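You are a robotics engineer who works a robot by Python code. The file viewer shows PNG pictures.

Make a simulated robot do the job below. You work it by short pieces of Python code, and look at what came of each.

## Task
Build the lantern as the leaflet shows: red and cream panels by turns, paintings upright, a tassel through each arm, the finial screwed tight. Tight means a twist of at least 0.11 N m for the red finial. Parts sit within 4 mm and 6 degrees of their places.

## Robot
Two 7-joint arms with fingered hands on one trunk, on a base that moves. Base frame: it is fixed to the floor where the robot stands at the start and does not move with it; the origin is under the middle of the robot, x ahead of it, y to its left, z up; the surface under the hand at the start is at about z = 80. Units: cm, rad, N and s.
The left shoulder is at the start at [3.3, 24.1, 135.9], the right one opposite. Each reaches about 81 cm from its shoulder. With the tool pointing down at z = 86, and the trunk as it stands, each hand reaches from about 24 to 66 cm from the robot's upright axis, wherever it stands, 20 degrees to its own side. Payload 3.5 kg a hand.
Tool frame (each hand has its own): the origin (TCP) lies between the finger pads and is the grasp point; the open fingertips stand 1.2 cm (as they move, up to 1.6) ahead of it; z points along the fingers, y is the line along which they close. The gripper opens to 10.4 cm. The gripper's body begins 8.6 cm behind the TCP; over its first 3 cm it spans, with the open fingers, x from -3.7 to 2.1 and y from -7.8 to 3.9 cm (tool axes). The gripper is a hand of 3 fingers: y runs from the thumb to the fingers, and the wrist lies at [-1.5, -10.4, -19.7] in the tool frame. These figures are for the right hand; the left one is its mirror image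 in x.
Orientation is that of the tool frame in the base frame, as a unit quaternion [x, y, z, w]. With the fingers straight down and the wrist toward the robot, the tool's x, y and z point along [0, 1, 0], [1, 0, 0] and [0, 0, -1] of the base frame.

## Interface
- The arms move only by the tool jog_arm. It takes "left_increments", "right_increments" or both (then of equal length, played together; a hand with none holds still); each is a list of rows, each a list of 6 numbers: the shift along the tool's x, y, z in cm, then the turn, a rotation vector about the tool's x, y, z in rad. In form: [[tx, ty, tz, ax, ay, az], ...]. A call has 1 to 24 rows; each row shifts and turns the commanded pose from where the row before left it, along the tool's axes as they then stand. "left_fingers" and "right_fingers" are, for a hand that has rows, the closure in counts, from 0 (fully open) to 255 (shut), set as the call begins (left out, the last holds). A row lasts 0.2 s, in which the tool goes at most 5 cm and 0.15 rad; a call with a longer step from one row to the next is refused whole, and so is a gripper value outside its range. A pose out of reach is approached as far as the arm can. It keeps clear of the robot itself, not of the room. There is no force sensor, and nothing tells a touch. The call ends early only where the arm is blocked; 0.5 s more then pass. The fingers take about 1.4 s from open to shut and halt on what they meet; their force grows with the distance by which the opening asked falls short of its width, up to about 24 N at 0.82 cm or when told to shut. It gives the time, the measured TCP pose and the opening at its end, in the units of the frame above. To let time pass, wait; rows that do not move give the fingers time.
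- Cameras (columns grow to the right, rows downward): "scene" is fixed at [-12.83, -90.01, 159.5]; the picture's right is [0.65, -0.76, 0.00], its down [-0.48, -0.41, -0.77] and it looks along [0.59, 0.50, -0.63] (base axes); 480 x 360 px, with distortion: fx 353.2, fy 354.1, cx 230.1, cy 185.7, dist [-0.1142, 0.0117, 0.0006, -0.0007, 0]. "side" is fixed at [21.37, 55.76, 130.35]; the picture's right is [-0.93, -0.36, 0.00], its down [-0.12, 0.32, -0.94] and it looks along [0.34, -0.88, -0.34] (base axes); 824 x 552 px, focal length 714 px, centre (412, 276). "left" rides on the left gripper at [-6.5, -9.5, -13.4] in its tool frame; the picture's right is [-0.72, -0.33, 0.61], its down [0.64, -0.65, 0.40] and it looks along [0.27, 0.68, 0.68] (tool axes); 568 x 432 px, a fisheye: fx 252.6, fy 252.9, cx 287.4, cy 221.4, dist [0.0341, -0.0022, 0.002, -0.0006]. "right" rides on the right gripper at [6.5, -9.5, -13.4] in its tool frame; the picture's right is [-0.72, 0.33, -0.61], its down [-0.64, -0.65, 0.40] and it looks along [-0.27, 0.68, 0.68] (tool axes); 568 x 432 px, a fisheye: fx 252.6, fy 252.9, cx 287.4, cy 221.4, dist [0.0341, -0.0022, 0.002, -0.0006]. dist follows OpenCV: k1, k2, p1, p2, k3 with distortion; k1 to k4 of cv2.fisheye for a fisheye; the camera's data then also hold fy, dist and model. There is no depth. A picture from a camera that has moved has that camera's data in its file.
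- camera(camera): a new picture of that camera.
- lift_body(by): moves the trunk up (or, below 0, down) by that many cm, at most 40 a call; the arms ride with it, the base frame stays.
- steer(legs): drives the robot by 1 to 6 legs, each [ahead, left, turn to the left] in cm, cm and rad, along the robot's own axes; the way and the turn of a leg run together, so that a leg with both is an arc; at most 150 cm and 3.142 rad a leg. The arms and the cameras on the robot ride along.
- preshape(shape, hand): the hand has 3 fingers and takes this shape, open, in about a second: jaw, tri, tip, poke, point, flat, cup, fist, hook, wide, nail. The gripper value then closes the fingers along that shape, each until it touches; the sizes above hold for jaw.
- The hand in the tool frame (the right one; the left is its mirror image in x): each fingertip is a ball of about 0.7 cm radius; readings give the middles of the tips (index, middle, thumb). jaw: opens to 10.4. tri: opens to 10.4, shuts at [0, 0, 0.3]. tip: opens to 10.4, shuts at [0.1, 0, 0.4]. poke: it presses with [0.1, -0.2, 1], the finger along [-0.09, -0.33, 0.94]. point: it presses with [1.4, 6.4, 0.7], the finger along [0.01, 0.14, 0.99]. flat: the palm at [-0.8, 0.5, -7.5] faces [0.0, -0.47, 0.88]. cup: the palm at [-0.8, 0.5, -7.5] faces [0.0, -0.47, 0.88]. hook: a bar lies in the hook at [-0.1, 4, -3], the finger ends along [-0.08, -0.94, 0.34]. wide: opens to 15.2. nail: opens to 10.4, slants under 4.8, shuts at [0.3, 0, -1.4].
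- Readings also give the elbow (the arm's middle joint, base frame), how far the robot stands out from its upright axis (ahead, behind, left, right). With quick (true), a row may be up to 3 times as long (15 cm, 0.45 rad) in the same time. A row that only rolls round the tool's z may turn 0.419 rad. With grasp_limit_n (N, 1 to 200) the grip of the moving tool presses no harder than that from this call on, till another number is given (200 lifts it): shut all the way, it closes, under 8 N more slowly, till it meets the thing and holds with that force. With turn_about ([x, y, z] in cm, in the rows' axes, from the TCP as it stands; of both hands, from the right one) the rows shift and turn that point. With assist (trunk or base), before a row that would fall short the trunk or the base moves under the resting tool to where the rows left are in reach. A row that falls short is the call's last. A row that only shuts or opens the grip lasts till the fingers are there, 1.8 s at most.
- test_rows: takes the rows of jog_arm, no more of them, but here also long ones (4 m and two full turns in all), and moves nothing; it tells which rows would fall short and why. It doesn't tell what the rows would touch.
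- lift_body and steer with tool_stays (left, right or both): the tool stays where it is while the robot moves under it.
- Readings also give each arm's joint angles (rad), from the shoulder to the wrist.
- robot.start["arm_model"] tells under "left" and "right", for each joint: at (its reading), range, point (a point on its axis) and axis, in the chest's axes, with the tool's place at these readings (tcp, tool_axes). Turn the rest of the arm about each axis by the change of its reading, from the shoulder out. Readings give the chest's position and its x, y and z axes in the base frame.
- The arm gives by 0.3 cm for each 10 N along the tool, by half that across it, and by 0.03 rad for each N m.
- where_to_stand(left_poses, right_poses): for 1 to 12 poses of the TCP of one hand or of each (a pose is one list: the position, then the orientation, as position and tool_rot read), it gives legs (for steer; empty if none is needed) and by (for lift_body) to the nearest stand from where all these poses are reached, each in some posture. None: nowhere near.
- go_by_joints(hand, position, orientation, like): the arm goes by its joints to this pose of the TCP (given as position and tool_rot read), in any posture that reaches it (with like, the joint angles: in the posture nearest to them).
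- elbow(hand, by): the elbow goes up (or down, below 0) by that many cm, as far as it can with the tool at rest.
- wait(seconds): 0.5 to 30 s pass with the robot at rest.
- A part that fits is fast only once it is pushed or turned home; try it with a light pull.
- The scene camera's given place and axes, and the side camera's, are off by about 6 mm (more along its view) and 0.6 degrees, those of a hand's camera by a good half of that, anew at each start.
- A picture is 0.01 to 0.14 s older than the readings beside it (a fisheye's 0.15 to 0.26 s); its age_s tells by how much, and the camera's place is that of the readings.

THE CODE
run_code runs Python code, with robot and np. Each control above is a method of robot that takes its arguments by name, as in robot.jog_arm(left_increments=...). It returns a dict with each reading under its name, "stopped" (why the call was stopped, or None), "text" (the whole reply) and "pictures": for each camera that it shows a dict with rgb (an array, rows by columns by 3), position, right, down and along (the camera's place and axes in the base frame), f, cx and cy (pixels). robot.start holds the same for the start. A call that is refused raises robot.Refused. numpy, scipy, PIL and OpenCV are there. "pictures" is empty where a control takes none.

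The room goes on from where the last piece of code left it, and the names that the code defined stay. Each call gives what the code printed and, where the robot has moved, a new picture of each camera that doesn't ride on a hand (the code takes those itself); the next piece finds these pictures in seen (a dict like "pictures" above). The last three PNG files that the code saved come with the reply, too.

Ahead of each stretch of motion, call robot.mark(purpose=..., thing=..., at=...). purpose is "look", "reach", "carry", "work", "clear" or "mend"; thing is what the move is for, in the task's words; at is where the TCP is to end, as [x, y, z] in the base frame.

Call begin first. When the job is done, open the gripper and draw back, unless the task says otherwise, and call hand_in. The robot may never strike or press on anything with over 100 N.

Request:
begin()

```text
The code runs in /workdir/runs/start0.
clock: 0.0
left_position: [54.57, -1.92, 122.6]
left_tool_rot: [0.707, 0.707, 0.001, 0.0]
left_gripper_width: 10.36
left_shape: jaw
left_fingertips: [[-0.52, 5.86, 0.34], [1.11, 5.88, 0.39], [0.07, -5.89, 0.19]]
left_joint angles: [1.147, -0.18, -0.648, 1.412, 0.15, -1.883, 0.703]
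left_elbow: [30.96, 16.93, 124.96]
right_position: [30.62, -33.93, 103.51]
right_tool_rot: [0.706, 0.708, 0.0, 0.001]
right_gripper_width: 10.34
right_shape: jaw
right_fingertips: [[0.52, 5.78, 0.32], [-1.05, 5.9, 0.4], [0.01, -5.97, 0.22]]
right_joint angles: [-0.504, 0.808, 0.293, 2.498, 0.581, -1.286, 0.497]
right_elbow: [-4.88, -46.04, 117.18]
trunk travel left (down, up): [-45.4, 30.0]
robot x, y, heading: [0.19, 0.02, 0.001]
stands out: [62.1, 24.0, 30.2, 54.1]
chest position: [1.28, -0.03, 136.02]
chest axes: [[0.9993, 0.0, -0.0373], [0.0, 1.0, 0.0], [0.0373, 0.0, 0.9993]]
at 0 s; pictures: scene, side
```

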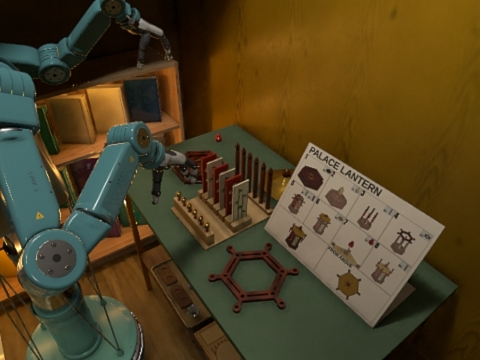

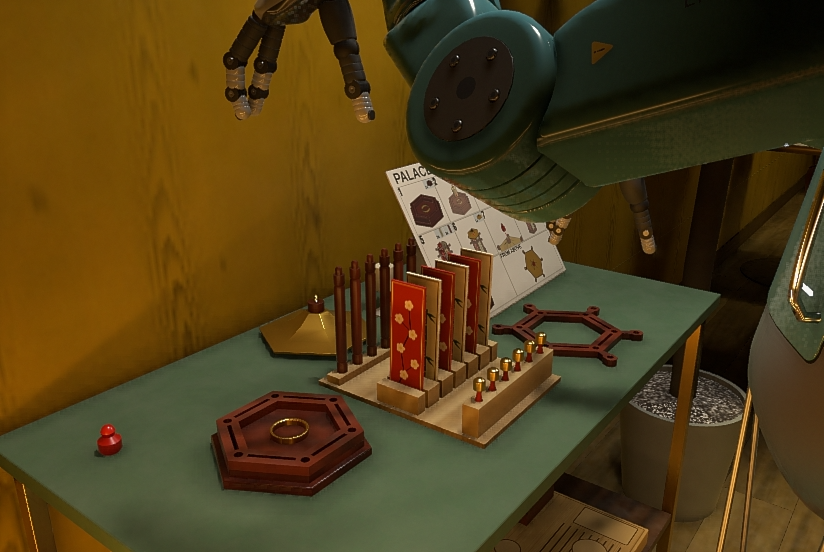

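```python
import numpy as np, cv2, json
from PIL import Image
print(robot.start.keys())
print(robot.start['arm_model'])
P={}
for c in ['scene','side','left','right']:
    r=robot.camera(camera=c)
    P[c]=r['pictures'][c]
    print(c,{k:v for k,v in P[c].items() if k!='rgb'})
def save(img,name,s=1,box=None,gain=1):
    a=img
    if box: a=a[box[1]:box[3],box[0]:box[2]]
    if gain!=1: a=(255*(a/255.)**(1/gain)).astype(np.uint8)
    a=cv2.resize(a,None,fx=s,fy=s,interpolation=cv2.INTER_CUBIC)
    Image.fromarray(a).save(name)
save(P['scene']['rgb'],'a.png',5,(250,130,460,340),1.3)
save(P['left']['rgb'],'b.png',2,None,1.3)
save(P['right']['rgb'],'c.png',2,None,1.3)
```

```text
dict_keys(['stopped', 'text', 'clock', 'left_position', 'left_tool_rot', 'left_gripper_width', 'left_shape', 'left_fingertips', 'left_joint angles', 'left_elbow', 'right_position', 'right_tool_rot', 'right_gripper_width', 'right_shape', 'right_fingertips', 'right_joint angles', 'right_elbow', 'trunk travel left (down, up)', 'robot x, y, heading', 'stands out', 'chest position', 'chest axes', 'pictures', 'arm_model'])
{'left': {'at': [1.14651, -0.17907, -0.64804, 1.41197, 0.14992, -1.88356, 0.7025], 'range': [[-1.15192, 2.96706], [-0.40143, 2.56563], [-2.56563, 2.56563], [0.03491, 2.51327], [-2.86234, 2.86234], [-2.00713, 2.00713], [-3.00197, 3.00197]], 'point': [[2.0, 17.35, 0.0], [2.0, 24.05, 0.0], [10.11, 22.44, -3.67], [29.71, 16.98, -10.0], [35.44, 11.26, -5.29], [42.42, -0.37, 7.9], [45.9, -0.37, 3.64]], 'axis': [[0.0, -1.0, 0.0], [0.4117, 0.0, 0.9113], [-0.8968, 0.178, 0.4051], [-0.3779, -0.7845, -0.4917], [-0.3692, 0.6147, -0.697], [-0.5004, -0.7635, -0.4083], [-0.6315, -0.0007, 0.7753]], 'slides': [False, False, False, False, False, False, False], 'tcp': [53.61, -1.87, -11.42], 'tool_axes':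 [[-0.0008, 1.0, 0.0003], [0.9993, 0.0008, 0.0378], [0.0378, 0.0003, -0.9993]]}, 'right': {'at': [-0.50492, 0.80879, 0.29252, 2.49687, 0.58067, -1.28613, 0.49724], 'range': [[-1.15192, 2.96706], [-0.40143, 2.56563], [-2.56563, 2.56563], [0.03491, 2.51327], [-2.86234, 2.86234], [-2.00713, 2.00713], [-3.00197, 3.00197]], 'point': [[2.0, -17.35, 0.0], [2.0, -24.05, 0.0], [-1.02, -30.6, -5.47], [-5.37, -46.44, -19.03], [3.61, -44.06, -17.92], [19.35, -35.38, -11.97], [22.82, -35.38, -16.23]], 'axis': [[0.0, -1.0, 0.0], [-0.8752, 0.0, 0.4837], [-0.3339, -0.7235, -0.6042], [0.0827, -0.661, 0.7458], [0.8312, 0.4586, 0.3143], [0.3708, -0.8785, 0.3013], [0.6311, 0.0004, -0.7757]], 'slides': [False, False, False, False, False, False, False], 'tcp': [30.51, -33.87, -31.29], 'tool_axes': [[-0.001, 1.0, -0.0003], [0.9993, 0.001, 0.0372], [0.0372, -0.0003, -0.9993]]}}
scene {'position': array([-12.83, -90.01, 159.5 ]), 'right': array([ 0.6515, -0.7586,  0.    ]), 'down': array([-0.4808, -0.4129, -0.7735]), 'along': array([ 0.5868,  0.504 , -0.6338]), 'f': 353.2, 'cx': 230.1, 'cy': 185.7, 'fy': 354.1, 'dist': array([-0.1142,  0.0117,  0.0006, -0.0007,  0.    ]), 'model': 'radial', 'age_s': 0.101}
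side {'position': array([ 21.37,  55.76, 130.35]), 'right': array([-0.9316, -0.3635,  0.    ]), 'down': array([-0.124 ,  0.3179, -0.94  ]), 'along': array([ 0.3417, -0.8757, -0.3412]), 'f': 713.6, 'cx': 412.0, 'cy': 276.0, 'age_s': 0.094}
left {'position': array([ 45.02,  -8.45, 136.03]), 'right': array([-0.3262, -0.7184, -0.6144]), 'down': array([-0.6527,  0.6413, -0.4034]), 'along': array([ 0.6839,  0.2695, -0.6781]), 'f': 252.6, 'cx': 287.4, 'cy': 221.4, 'fy': 252.9, 'dist': array([ 0.0341, -0.0022,  0.002 , -0.0006]), 'model': 'fisheye', 'age_s': 0.18}
right {'position': array([ 21.16, -27.33, 116.9 ]), 'right': array([ 0.3276, -0.7189,  0.6131]), 'down': array([-0.653 , -0.6413, -0.4031]), 'along': array([ 0.683 , -0.2683, -0.6794]), 'f': 252.6, 'cx': 287.4, 'cy': 221.4, 'fy': 252.9, 'dist': array([ 0.0341, -0.0022,  0.002 , -0.0006]), 'model': 'fisheye', 'age_s': 0.185}
at 0 s; pictures: a.png, b.png, c.png
```

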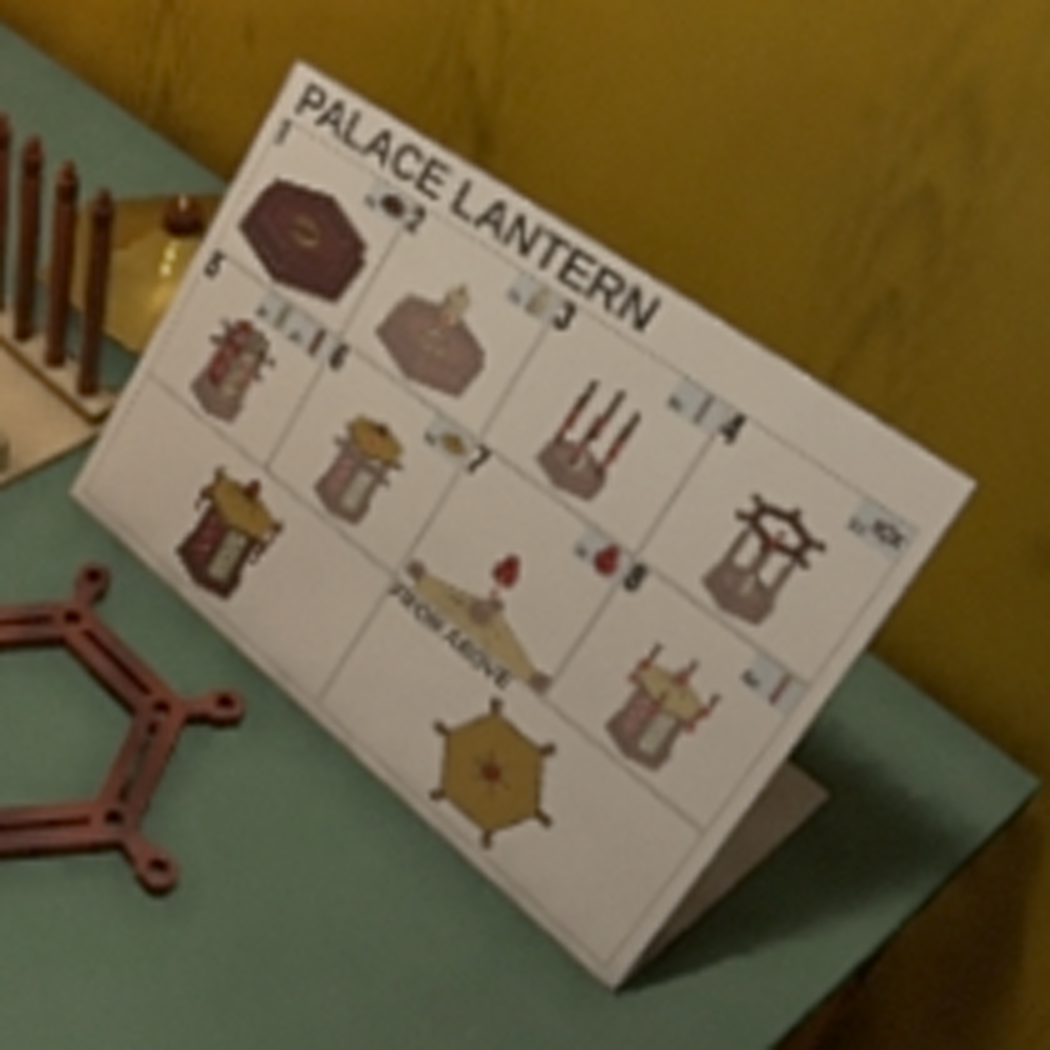

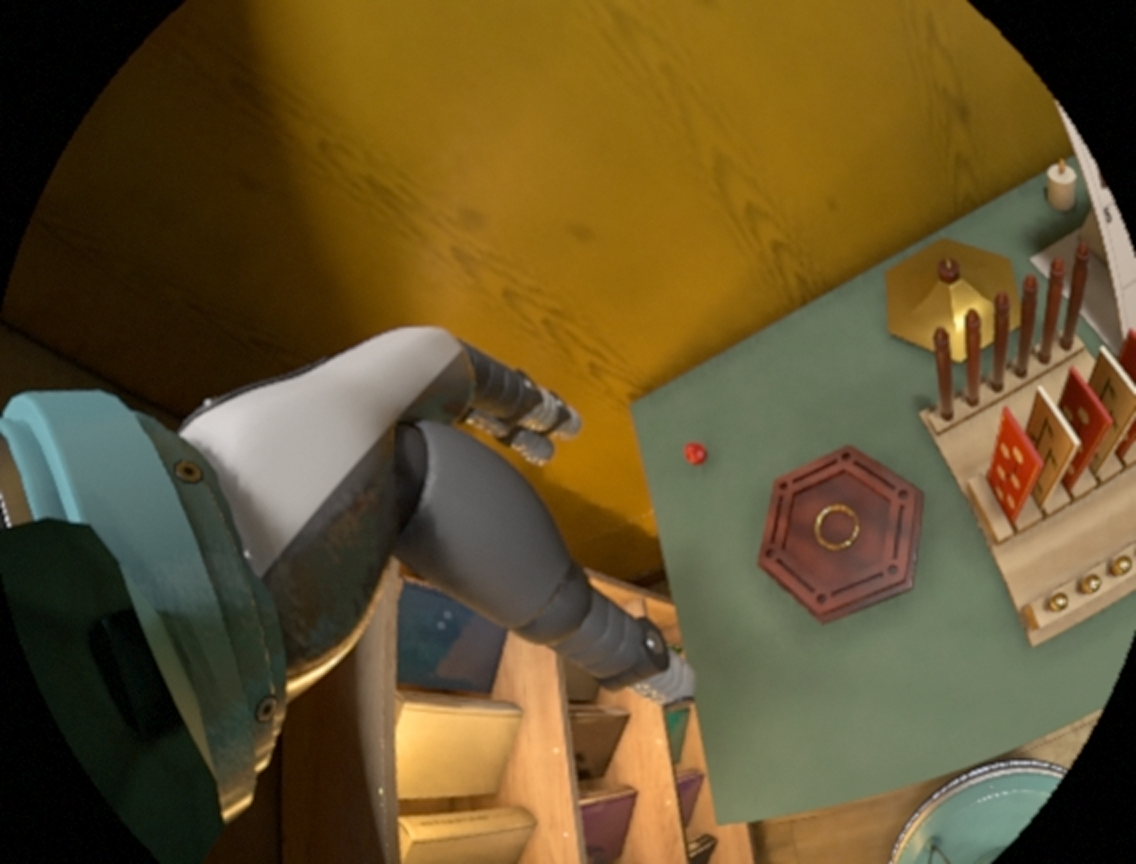

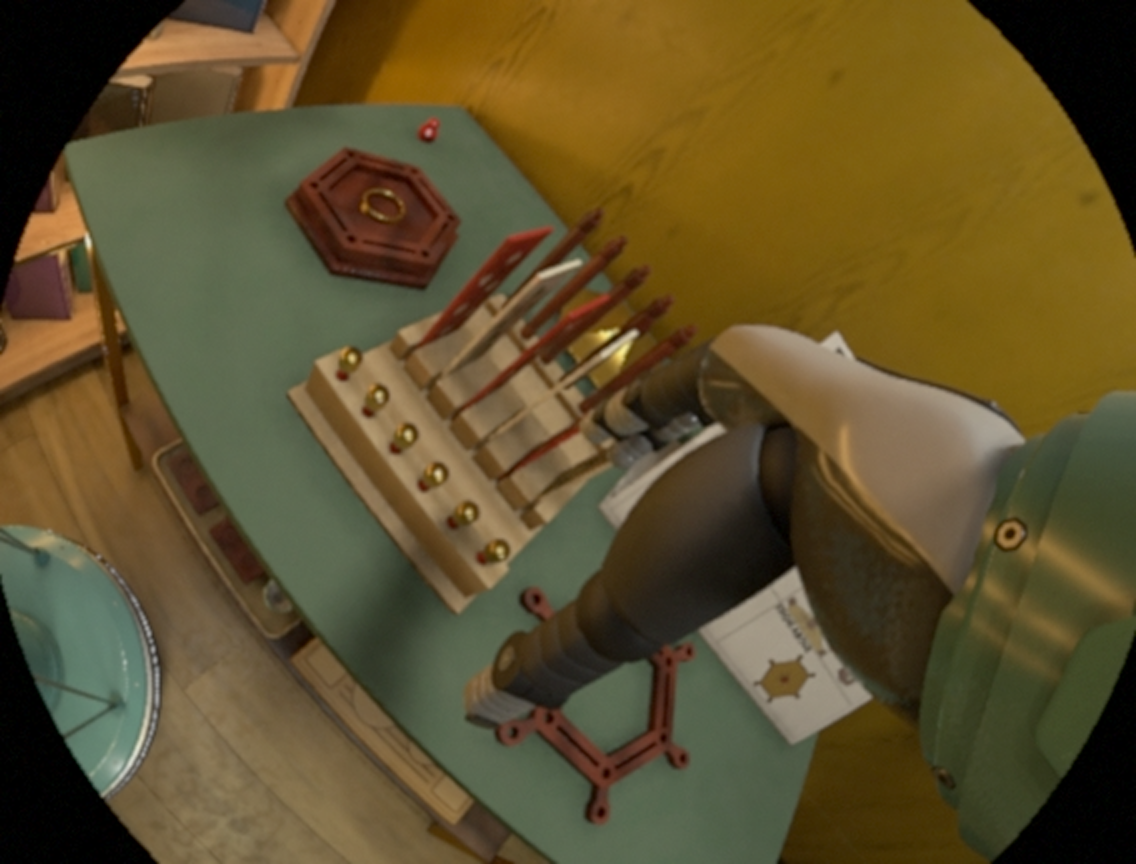

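```python
def warp_leaf(img):
    src=np.float32([[250+300/5,130+60/5],[250+975/5,130+485/5],[250+612/5,130+990/5],[250+72/5,130+490/5]])
    dst=np.float32([[0,0],[1400,0],[1400,1000],[0,1000]])
    return cv2.warpPerspective(img,cv2.getPerspectiveTransform(src-0.4,dst),(1400,1000),flags=cv2.INTER_LANCZOS4)
ims=[robot.camera(camera='scene')['pictures']['scene']['rgb'].astype(float) for i in range(4)]
print(np.std(ims[0]-ims[1]))
m=np.mean(ims,0).astype(np.uint8)
save(warp_leaf(m),'a.png',1,None,1.3)
save(P['side']['rgb'],'b.png',4,(250,220,600,470),1.3)
save(P['side']['rgb'],'c.png',4,(70,350,400,520),1.5)
```

```text
1.0981625381020468
at 0 s; pictures: a.png, b.png, c.png
```

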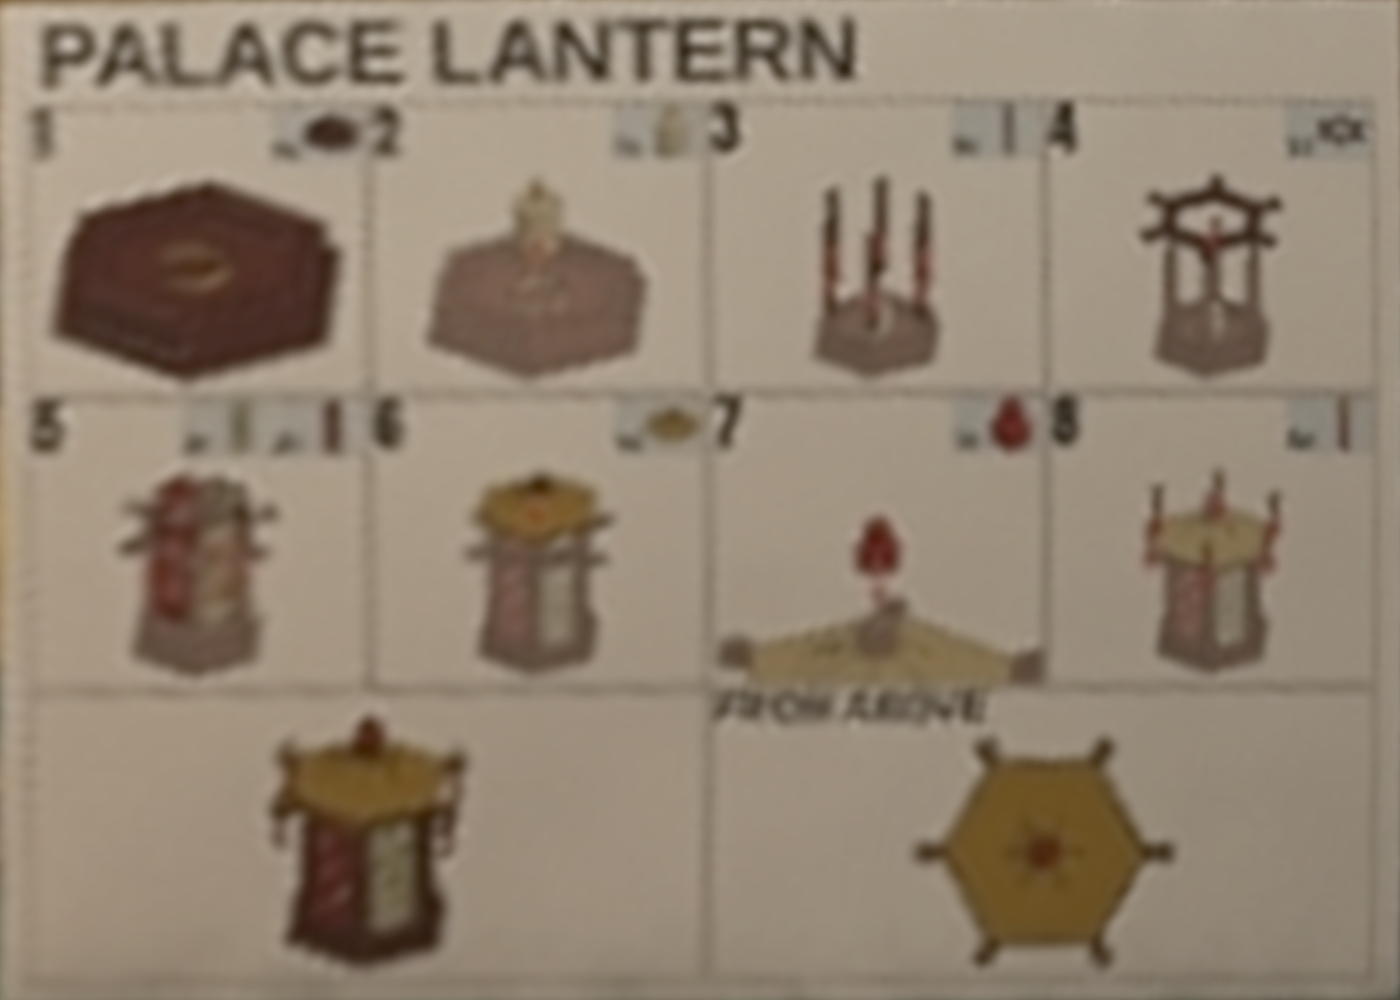

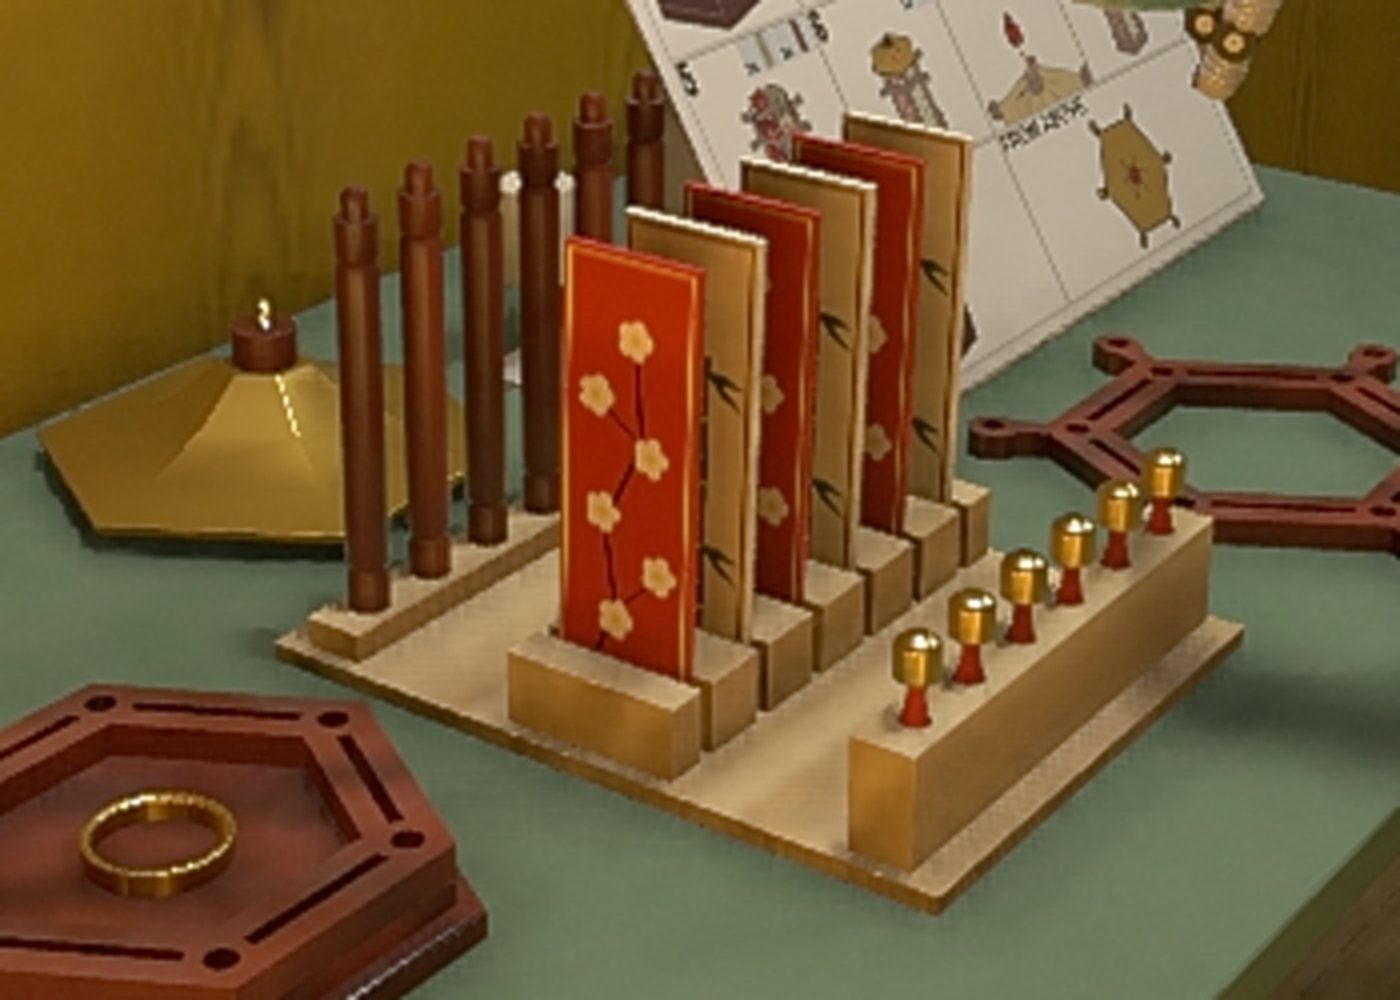

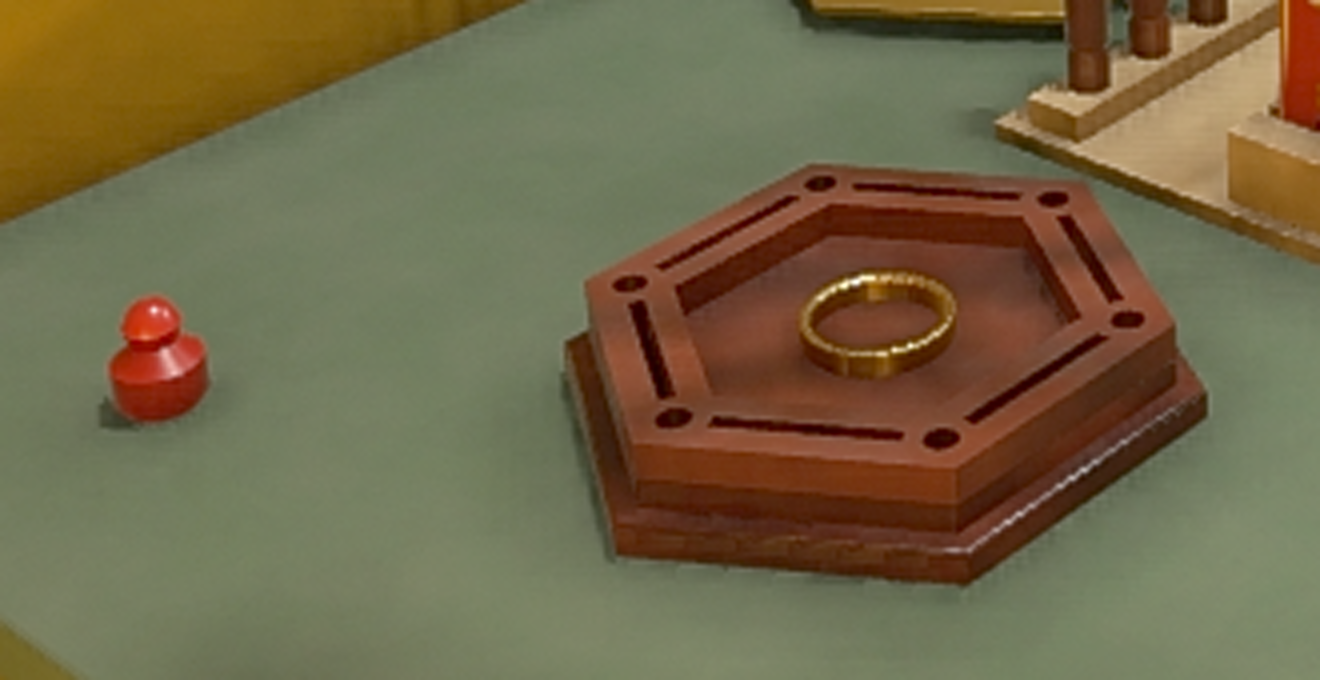

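```python
from scipy.spatial.transform import Rotation as Ro
from scipy.optimize import least_squares
import copy, pickle
def camR(c):
    R=np.array([c['right'],c['down'],c['along']],float).T
    u,s,vt=np.linalg.svd(R); return u@vt
def proj(c,X):
    X=np.atleast_2d(np.asarray(X,float))
    Y=(X-c['position'])@camR(c)
    m=c.get('model'); fy=c.get('fy',c['f'])
    if m=='fisheye':
        r=np.hypot(Y[:,0],Y[:,1]); th=np.arctan2(r,Y[:,2]); k=c['dist']
        td=th*(1+k[0]*th**2+k[1]*th**4+k[2]*th**6+k[3]*th**8)
        s=td/np.maximum(r,1e-9); x=Y[:,0]*s; y=Y[:,1]*s
    else:
        x=Y[:,0]/Y[:,2]; y=Y[:,1]/Y[:,2]
        if m=='radial':
            k1,k2,p1,p2,k3=c['dist']; r2=x*x+y*y; g=1+k1*r2+k2*r2**2+k3*r2**3
            x,y=x*g+2*p1*x*y+p2*(r2+2*x*x), y*g+p1*(r2+2*y*y)+2*p2*x*y
    return np.c_[c['cx']+c['f']*x,c['cy']+fy*y]
def ray(c,uv):
    uv=np.atleast_2d(np.asarray(uv,float)); fy=c.get('fy',c['f'])
    x=(uv[:,0]-c['cx'])/c['f']; y=(uv[:,1]-c['cy'])/fy
    m=c.get('model')
    if m=='fisheye':
        td=np.hypot(x,y); th=td.copy(); k=c['dist']
        for i in range(30): th=td/(1+k[0]*th**2+k[1]*th**4+k[2]*th**6+k[3]*th**8)
        s=np.sin(th)/np.maximum(td,1e-9); d=np.c_[x*s,y*s,np.cos(th)]
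    else:
        if m=='radial':
            k1,k2,p1,p2,k3=c['dist']; x0,y0=x.copy(),y.copy()
            for i in range(30):
                r2=x*x+y*y; g=1+k1*r2+k2*r2**2+k3*r2**3
                x,y=(x0-2*p1*x*y-p2*(r2+2*x*x))/g,(y0-p1*(r2+2*y*y)-2*p2*x*y)/g
        d=np.c_[x,y,np.ones_like(x)]; d/=np.linalg.norm(d,axis=1)[:,None]
    return d@camR(c).T
def onz(c,uv,z):
    d=ray(c,uv); t=(z-c['position'][2])/d[:,2]; return c['position']+d*t[:,None]
def tri(obs):
    A=np.zeros((3,3)); b=np.zeros(3)
    for c,uv in obs:
        d=ray(c,uv)[0]; M=np.eye(3)-np.outer(d,d); A+=M; b+=M@c['position']
    X=np.linalg.solve(A,b)
    return X,[np.round(proj(c,X)[0]-uv,1) for c,uv in obs]
def ortho(c,z,x0,x1,y0,y1,s=20):
    # picture: up = +x, left = +y
    xs=x1-(np.arange(int((x1-x0)*s))+.5)/s; ys=y1-(np.arange(int((y1-y0)*s))+.5)/s
    X,Y=np.meshgrid(xs,ys,indexing='ij')
    uv=proj(c,np.c_[X.ravel(),Y.ravel(),np.full(X.size,z)]).reshape(*X.shape,2).astype(np.float32)
    im=cv2.remap(c['rgb'],uv[...,0],uv[...,1],cv2.INTER_CUBIC)
    return im
def gridlab(im,x0,x1,y0,y1,s,step=5):
    im=im.copy()
    for x in np.arange(np.ceil(x0/step)*step,x1,step):
        r=int((x1-x)*s); cv2.line(im,(0,r),(im.shape[1],r),(255,255,255),1); cv2.putText(im,'%g'%x,(2,r-2),0,0.45,(255,255,0),1)
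    for y in np.arange(np.ceil(y0/step)*step,y1,step):
        r=int((y1-y)*s); cv2.line(im,(r,0),(r,im.shape[0]),(255,255,255),1); cv2.putText(im,'%g'%y,(r+2,12),0,0.45,(255,255,0),1)
    return im
np.set_printoptions(precision=2,suppress=True,linewidth=160)
for n,c in zip('abc',['scene','left','right']):
    save(gridlab(ortho(P[c],80,15,85,-80,25,12),15,85,-80,25,12),n+'.png',1,None,1.3)
```

```text
at 0 s; pictures: a.png, b.png, c.png
```

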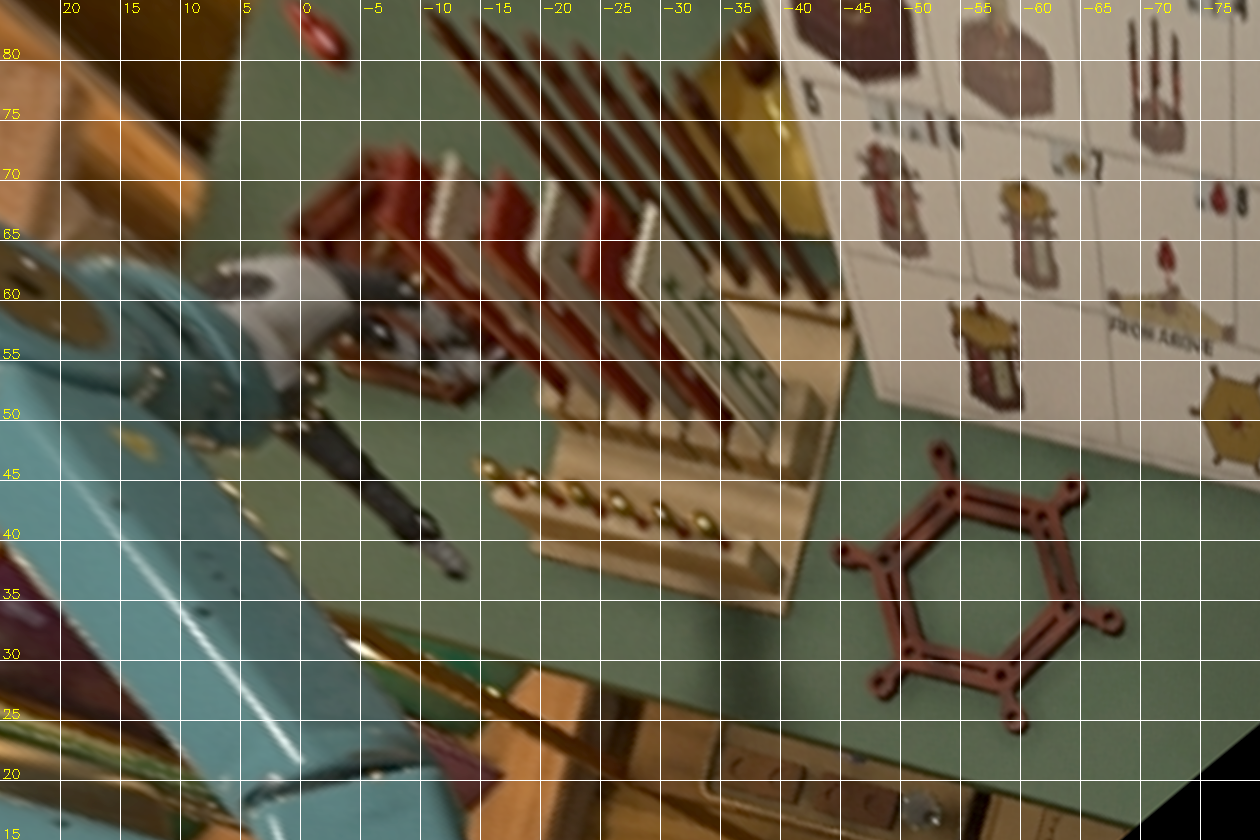

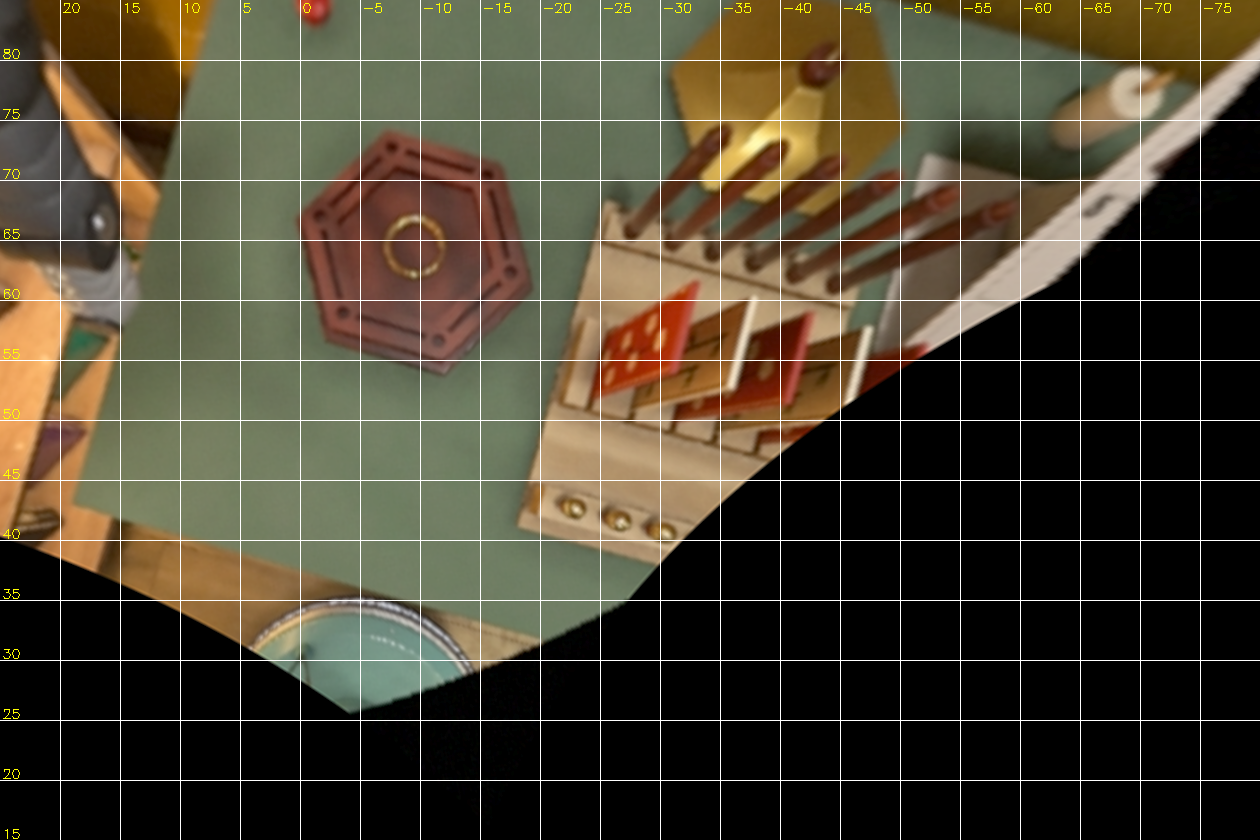

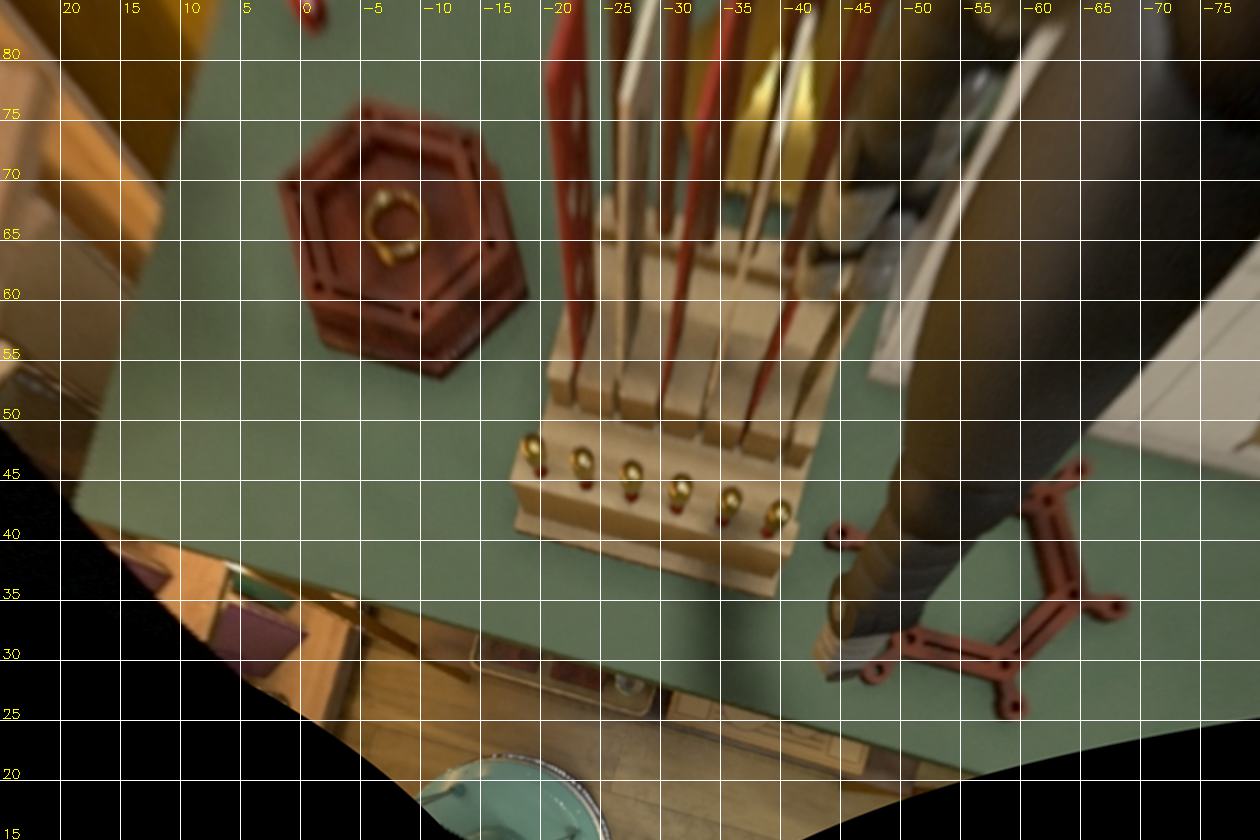

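```python
def shot(c,n=3):
    L=[robot.camera(camera=c) for i in range(n)]
    p=dict(L[-1]['pictures'][c]); p['rgb']=np.round(np.mean([l['pictures'][c]['rgb'].astype(float) for l in L],0)).astype(np.uint8)
    p['name']=c
    return p
def zoom(c,box,s=6,gain=1.3,pts=None,lines=None,tick=10):
    x0,y0,x1,y1=[int(round(b)) for b in box]
    M=np.float32([[s,0,-x0*s],[0,s,-y0*s]])   # out = (uv - box0)*s
    a=cv2.warpAffine(c['rgb'],M,((x1-x0)*s,(y1-y0)*s),flags=cv2.INTER_CUBIC)
    a=(255*(a/255.)**(1/gain)).astype(np.uint8).copy()
    if tick:
        for x in range(-(-x0//tick)*tick,x1,tick):
            cv2.line(a,((x-x0)*s,0),((x-x0)*s,6),(255,255,255),1)
            if (x//tick)%2==0 or s*tick>45: cv2.putText(a,str(x),((x-x0)*s+2,16),0,0.4,(0,255,255),1)
        for y in range(-(-y0//tick)*tick,y1,tick):
            cv2.line(a,(0,(y-y0)*s),(6,(y-y0)*s),(255,255,255),1)
            if (y//tick)%2==0 or s*tick>45: cv2.putText(a,str(y),(8,(y-y0)*s+4),0,0.4,(0,255,255),1)
    if pts is not None:
        for p in np.atleast_2d(pts):
            q=((p-[x0,y0])*s*16).astype(int); cv2.circle(a,(int(q[0]),int(q[1])),24,(0,255,255),-1,cv2.LINE_AA,4)
    if lines is not None:
        for l in lines:
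            col=(0,255,255)
            if isinstance(l,tuple): l,col=l
            q=np.clip((np.array(l)-[x0,y0])*s*16,-1e6,1e6).astype(np.int32); cv2.polylines(a,[q],False,col,1,cv2.LINE_AA,4)
    return a
def out(a,name): Image.fromarray(a).save(name)
def hcat(*L):
    h=max(a.shape[0] for a in L); return np.hstack([np.pad(a,((0,h-a.shape[0]),(0,4),(0,0))) for a in L])
def vcat(*L):
    w=max(a.shape[1] for a in L); return np.vstack([np.pad(a,((0,4),(0,w-a.shape[1]),(0,0))) for a in L])
P0={c:shot(c) for c in P}
r=robot.camera(camera='left'); print({k:v for k,v in r.items() if k!='pictures'})
out(zoom(P0['left'],(330,70,568,330),5),'a.png')
out(zoom(P0['right'],(130,50,370,320),5),'b.png')
out(zoom(P0['scene'],(160,120,310,320),6),'c.png')
```

```text
{'stopped': None, 'text': 'taken', 'taken': ''}
at 0 s; pictures: a.png, b.png, c.png
```

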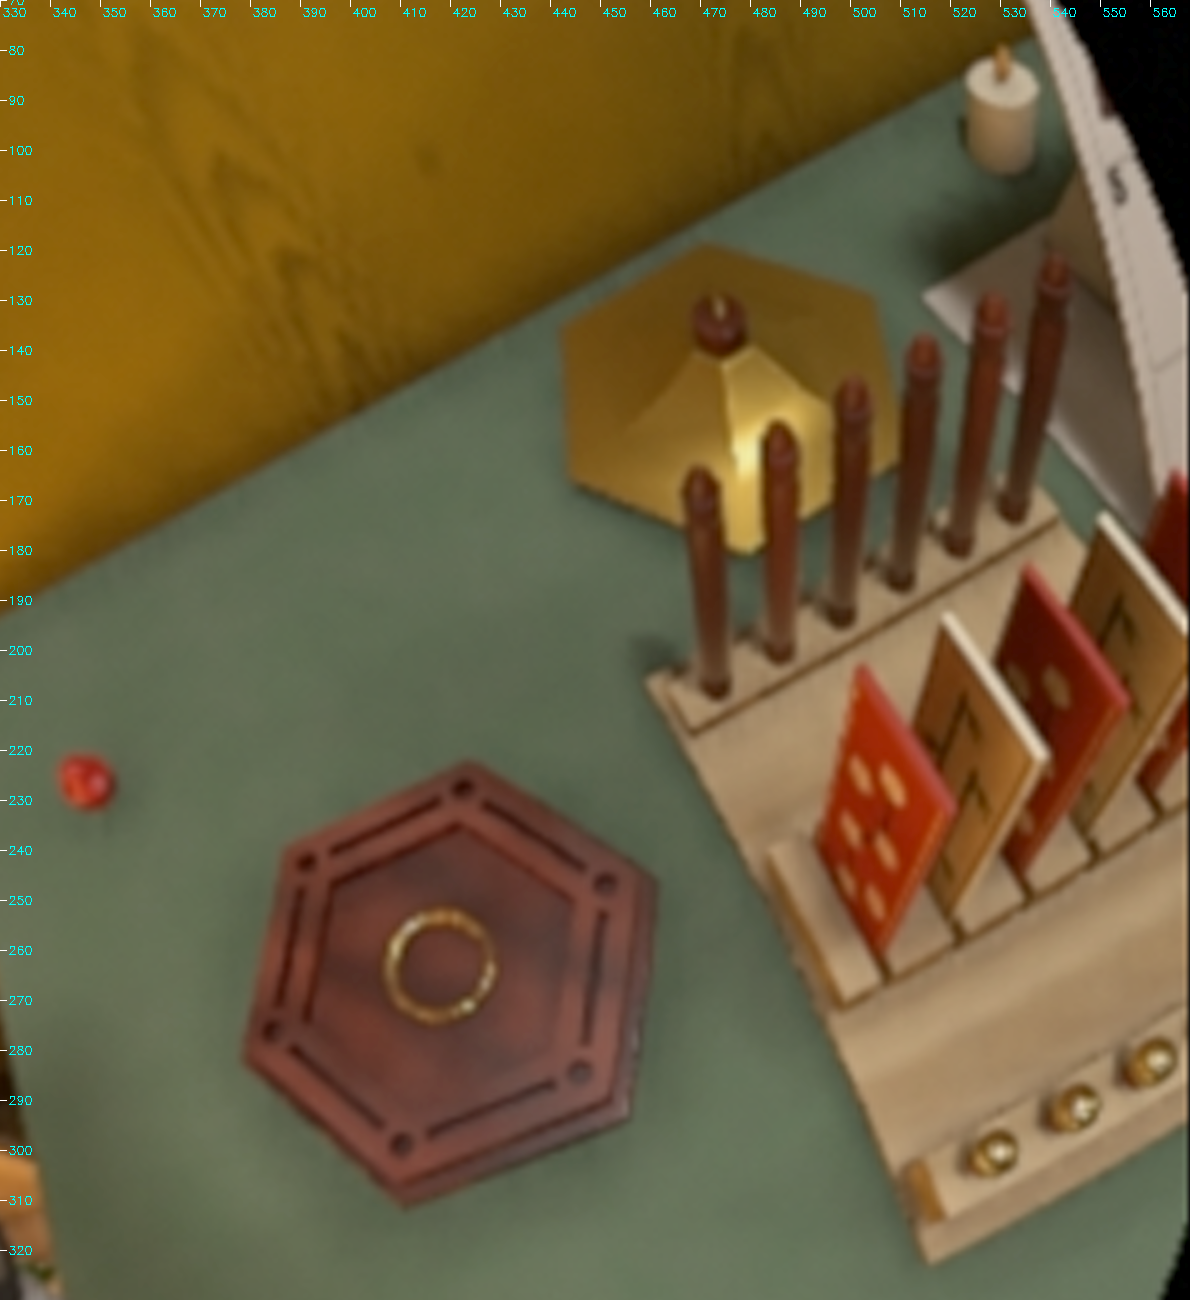

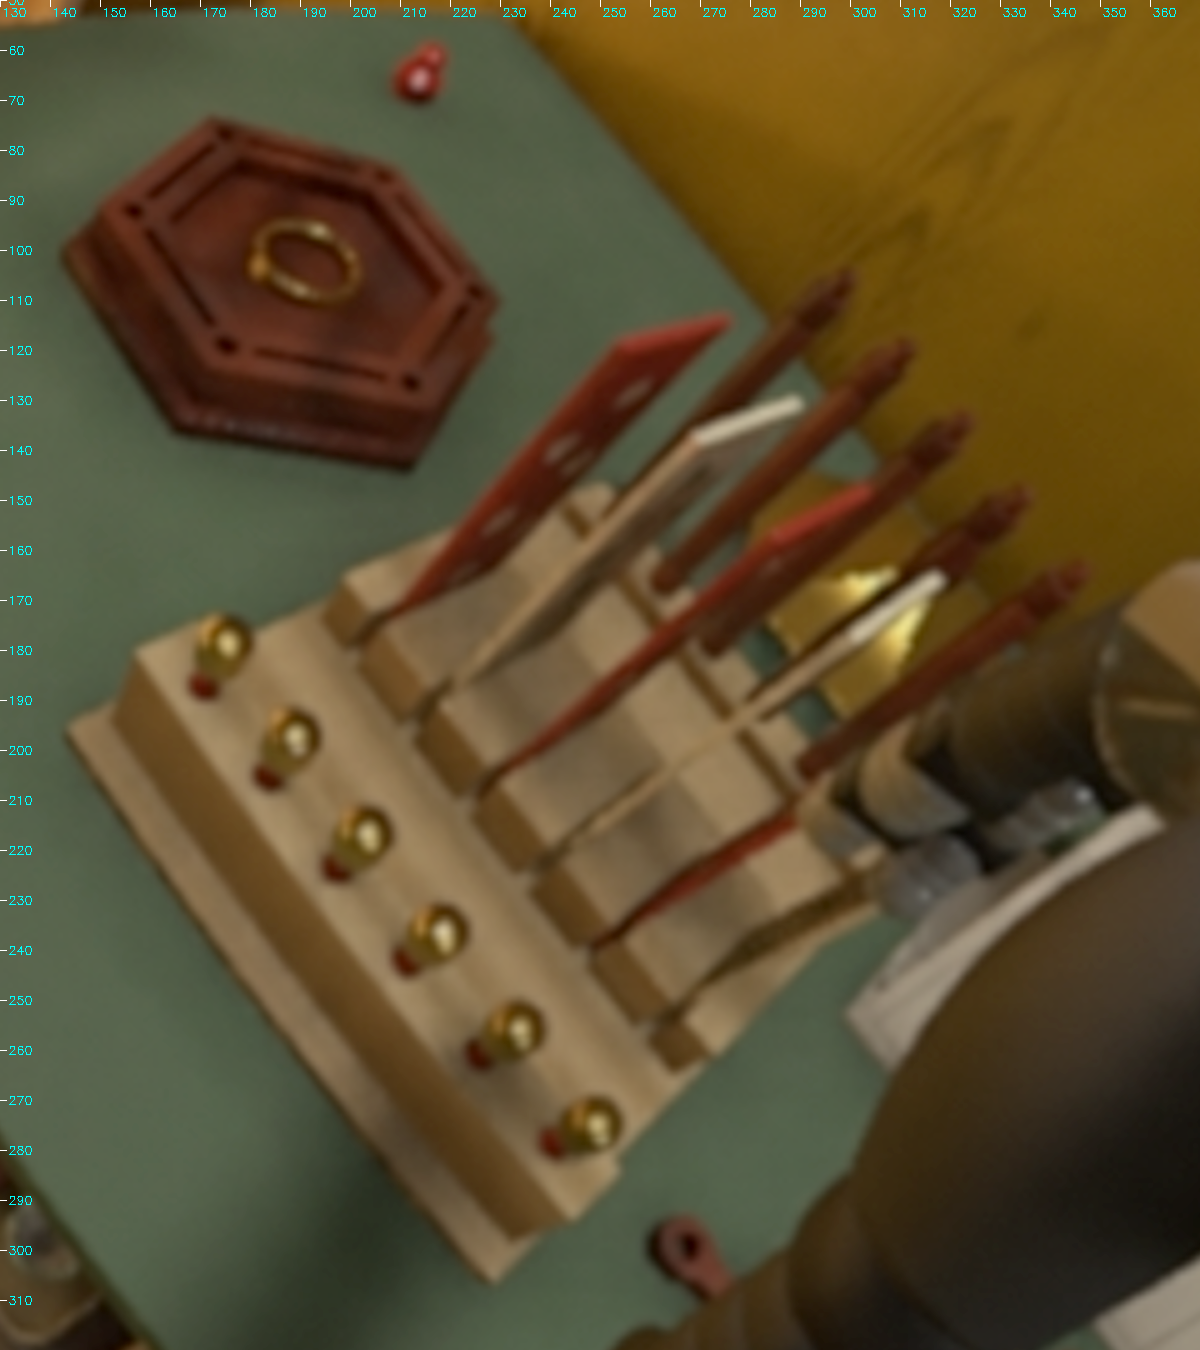

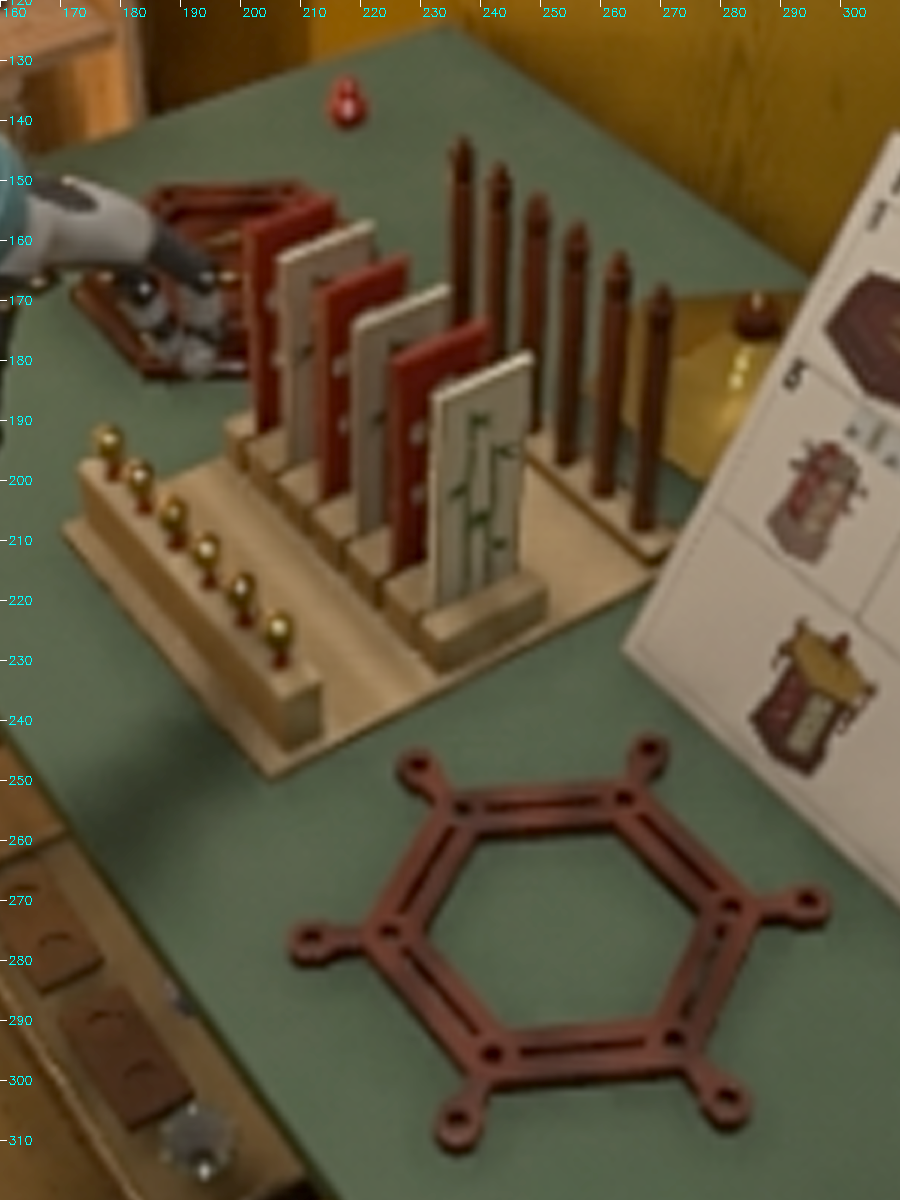

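```python
out(zoom(P0['side'],(250,230,570,460),4),'a.png')
out(vcat(zoom(P0['side'],(80,380,390,505),4),zoom(P0['side'],(480,255,730,380),5)),'b.png')
out(hcat(zoom(P0['right'],(230,280,410,432),5),zoom(P0['side'],(375,155,520,290),5)),'c.png')
```

```text
at 0 s; pictures: a.png, b.png, c.png
```

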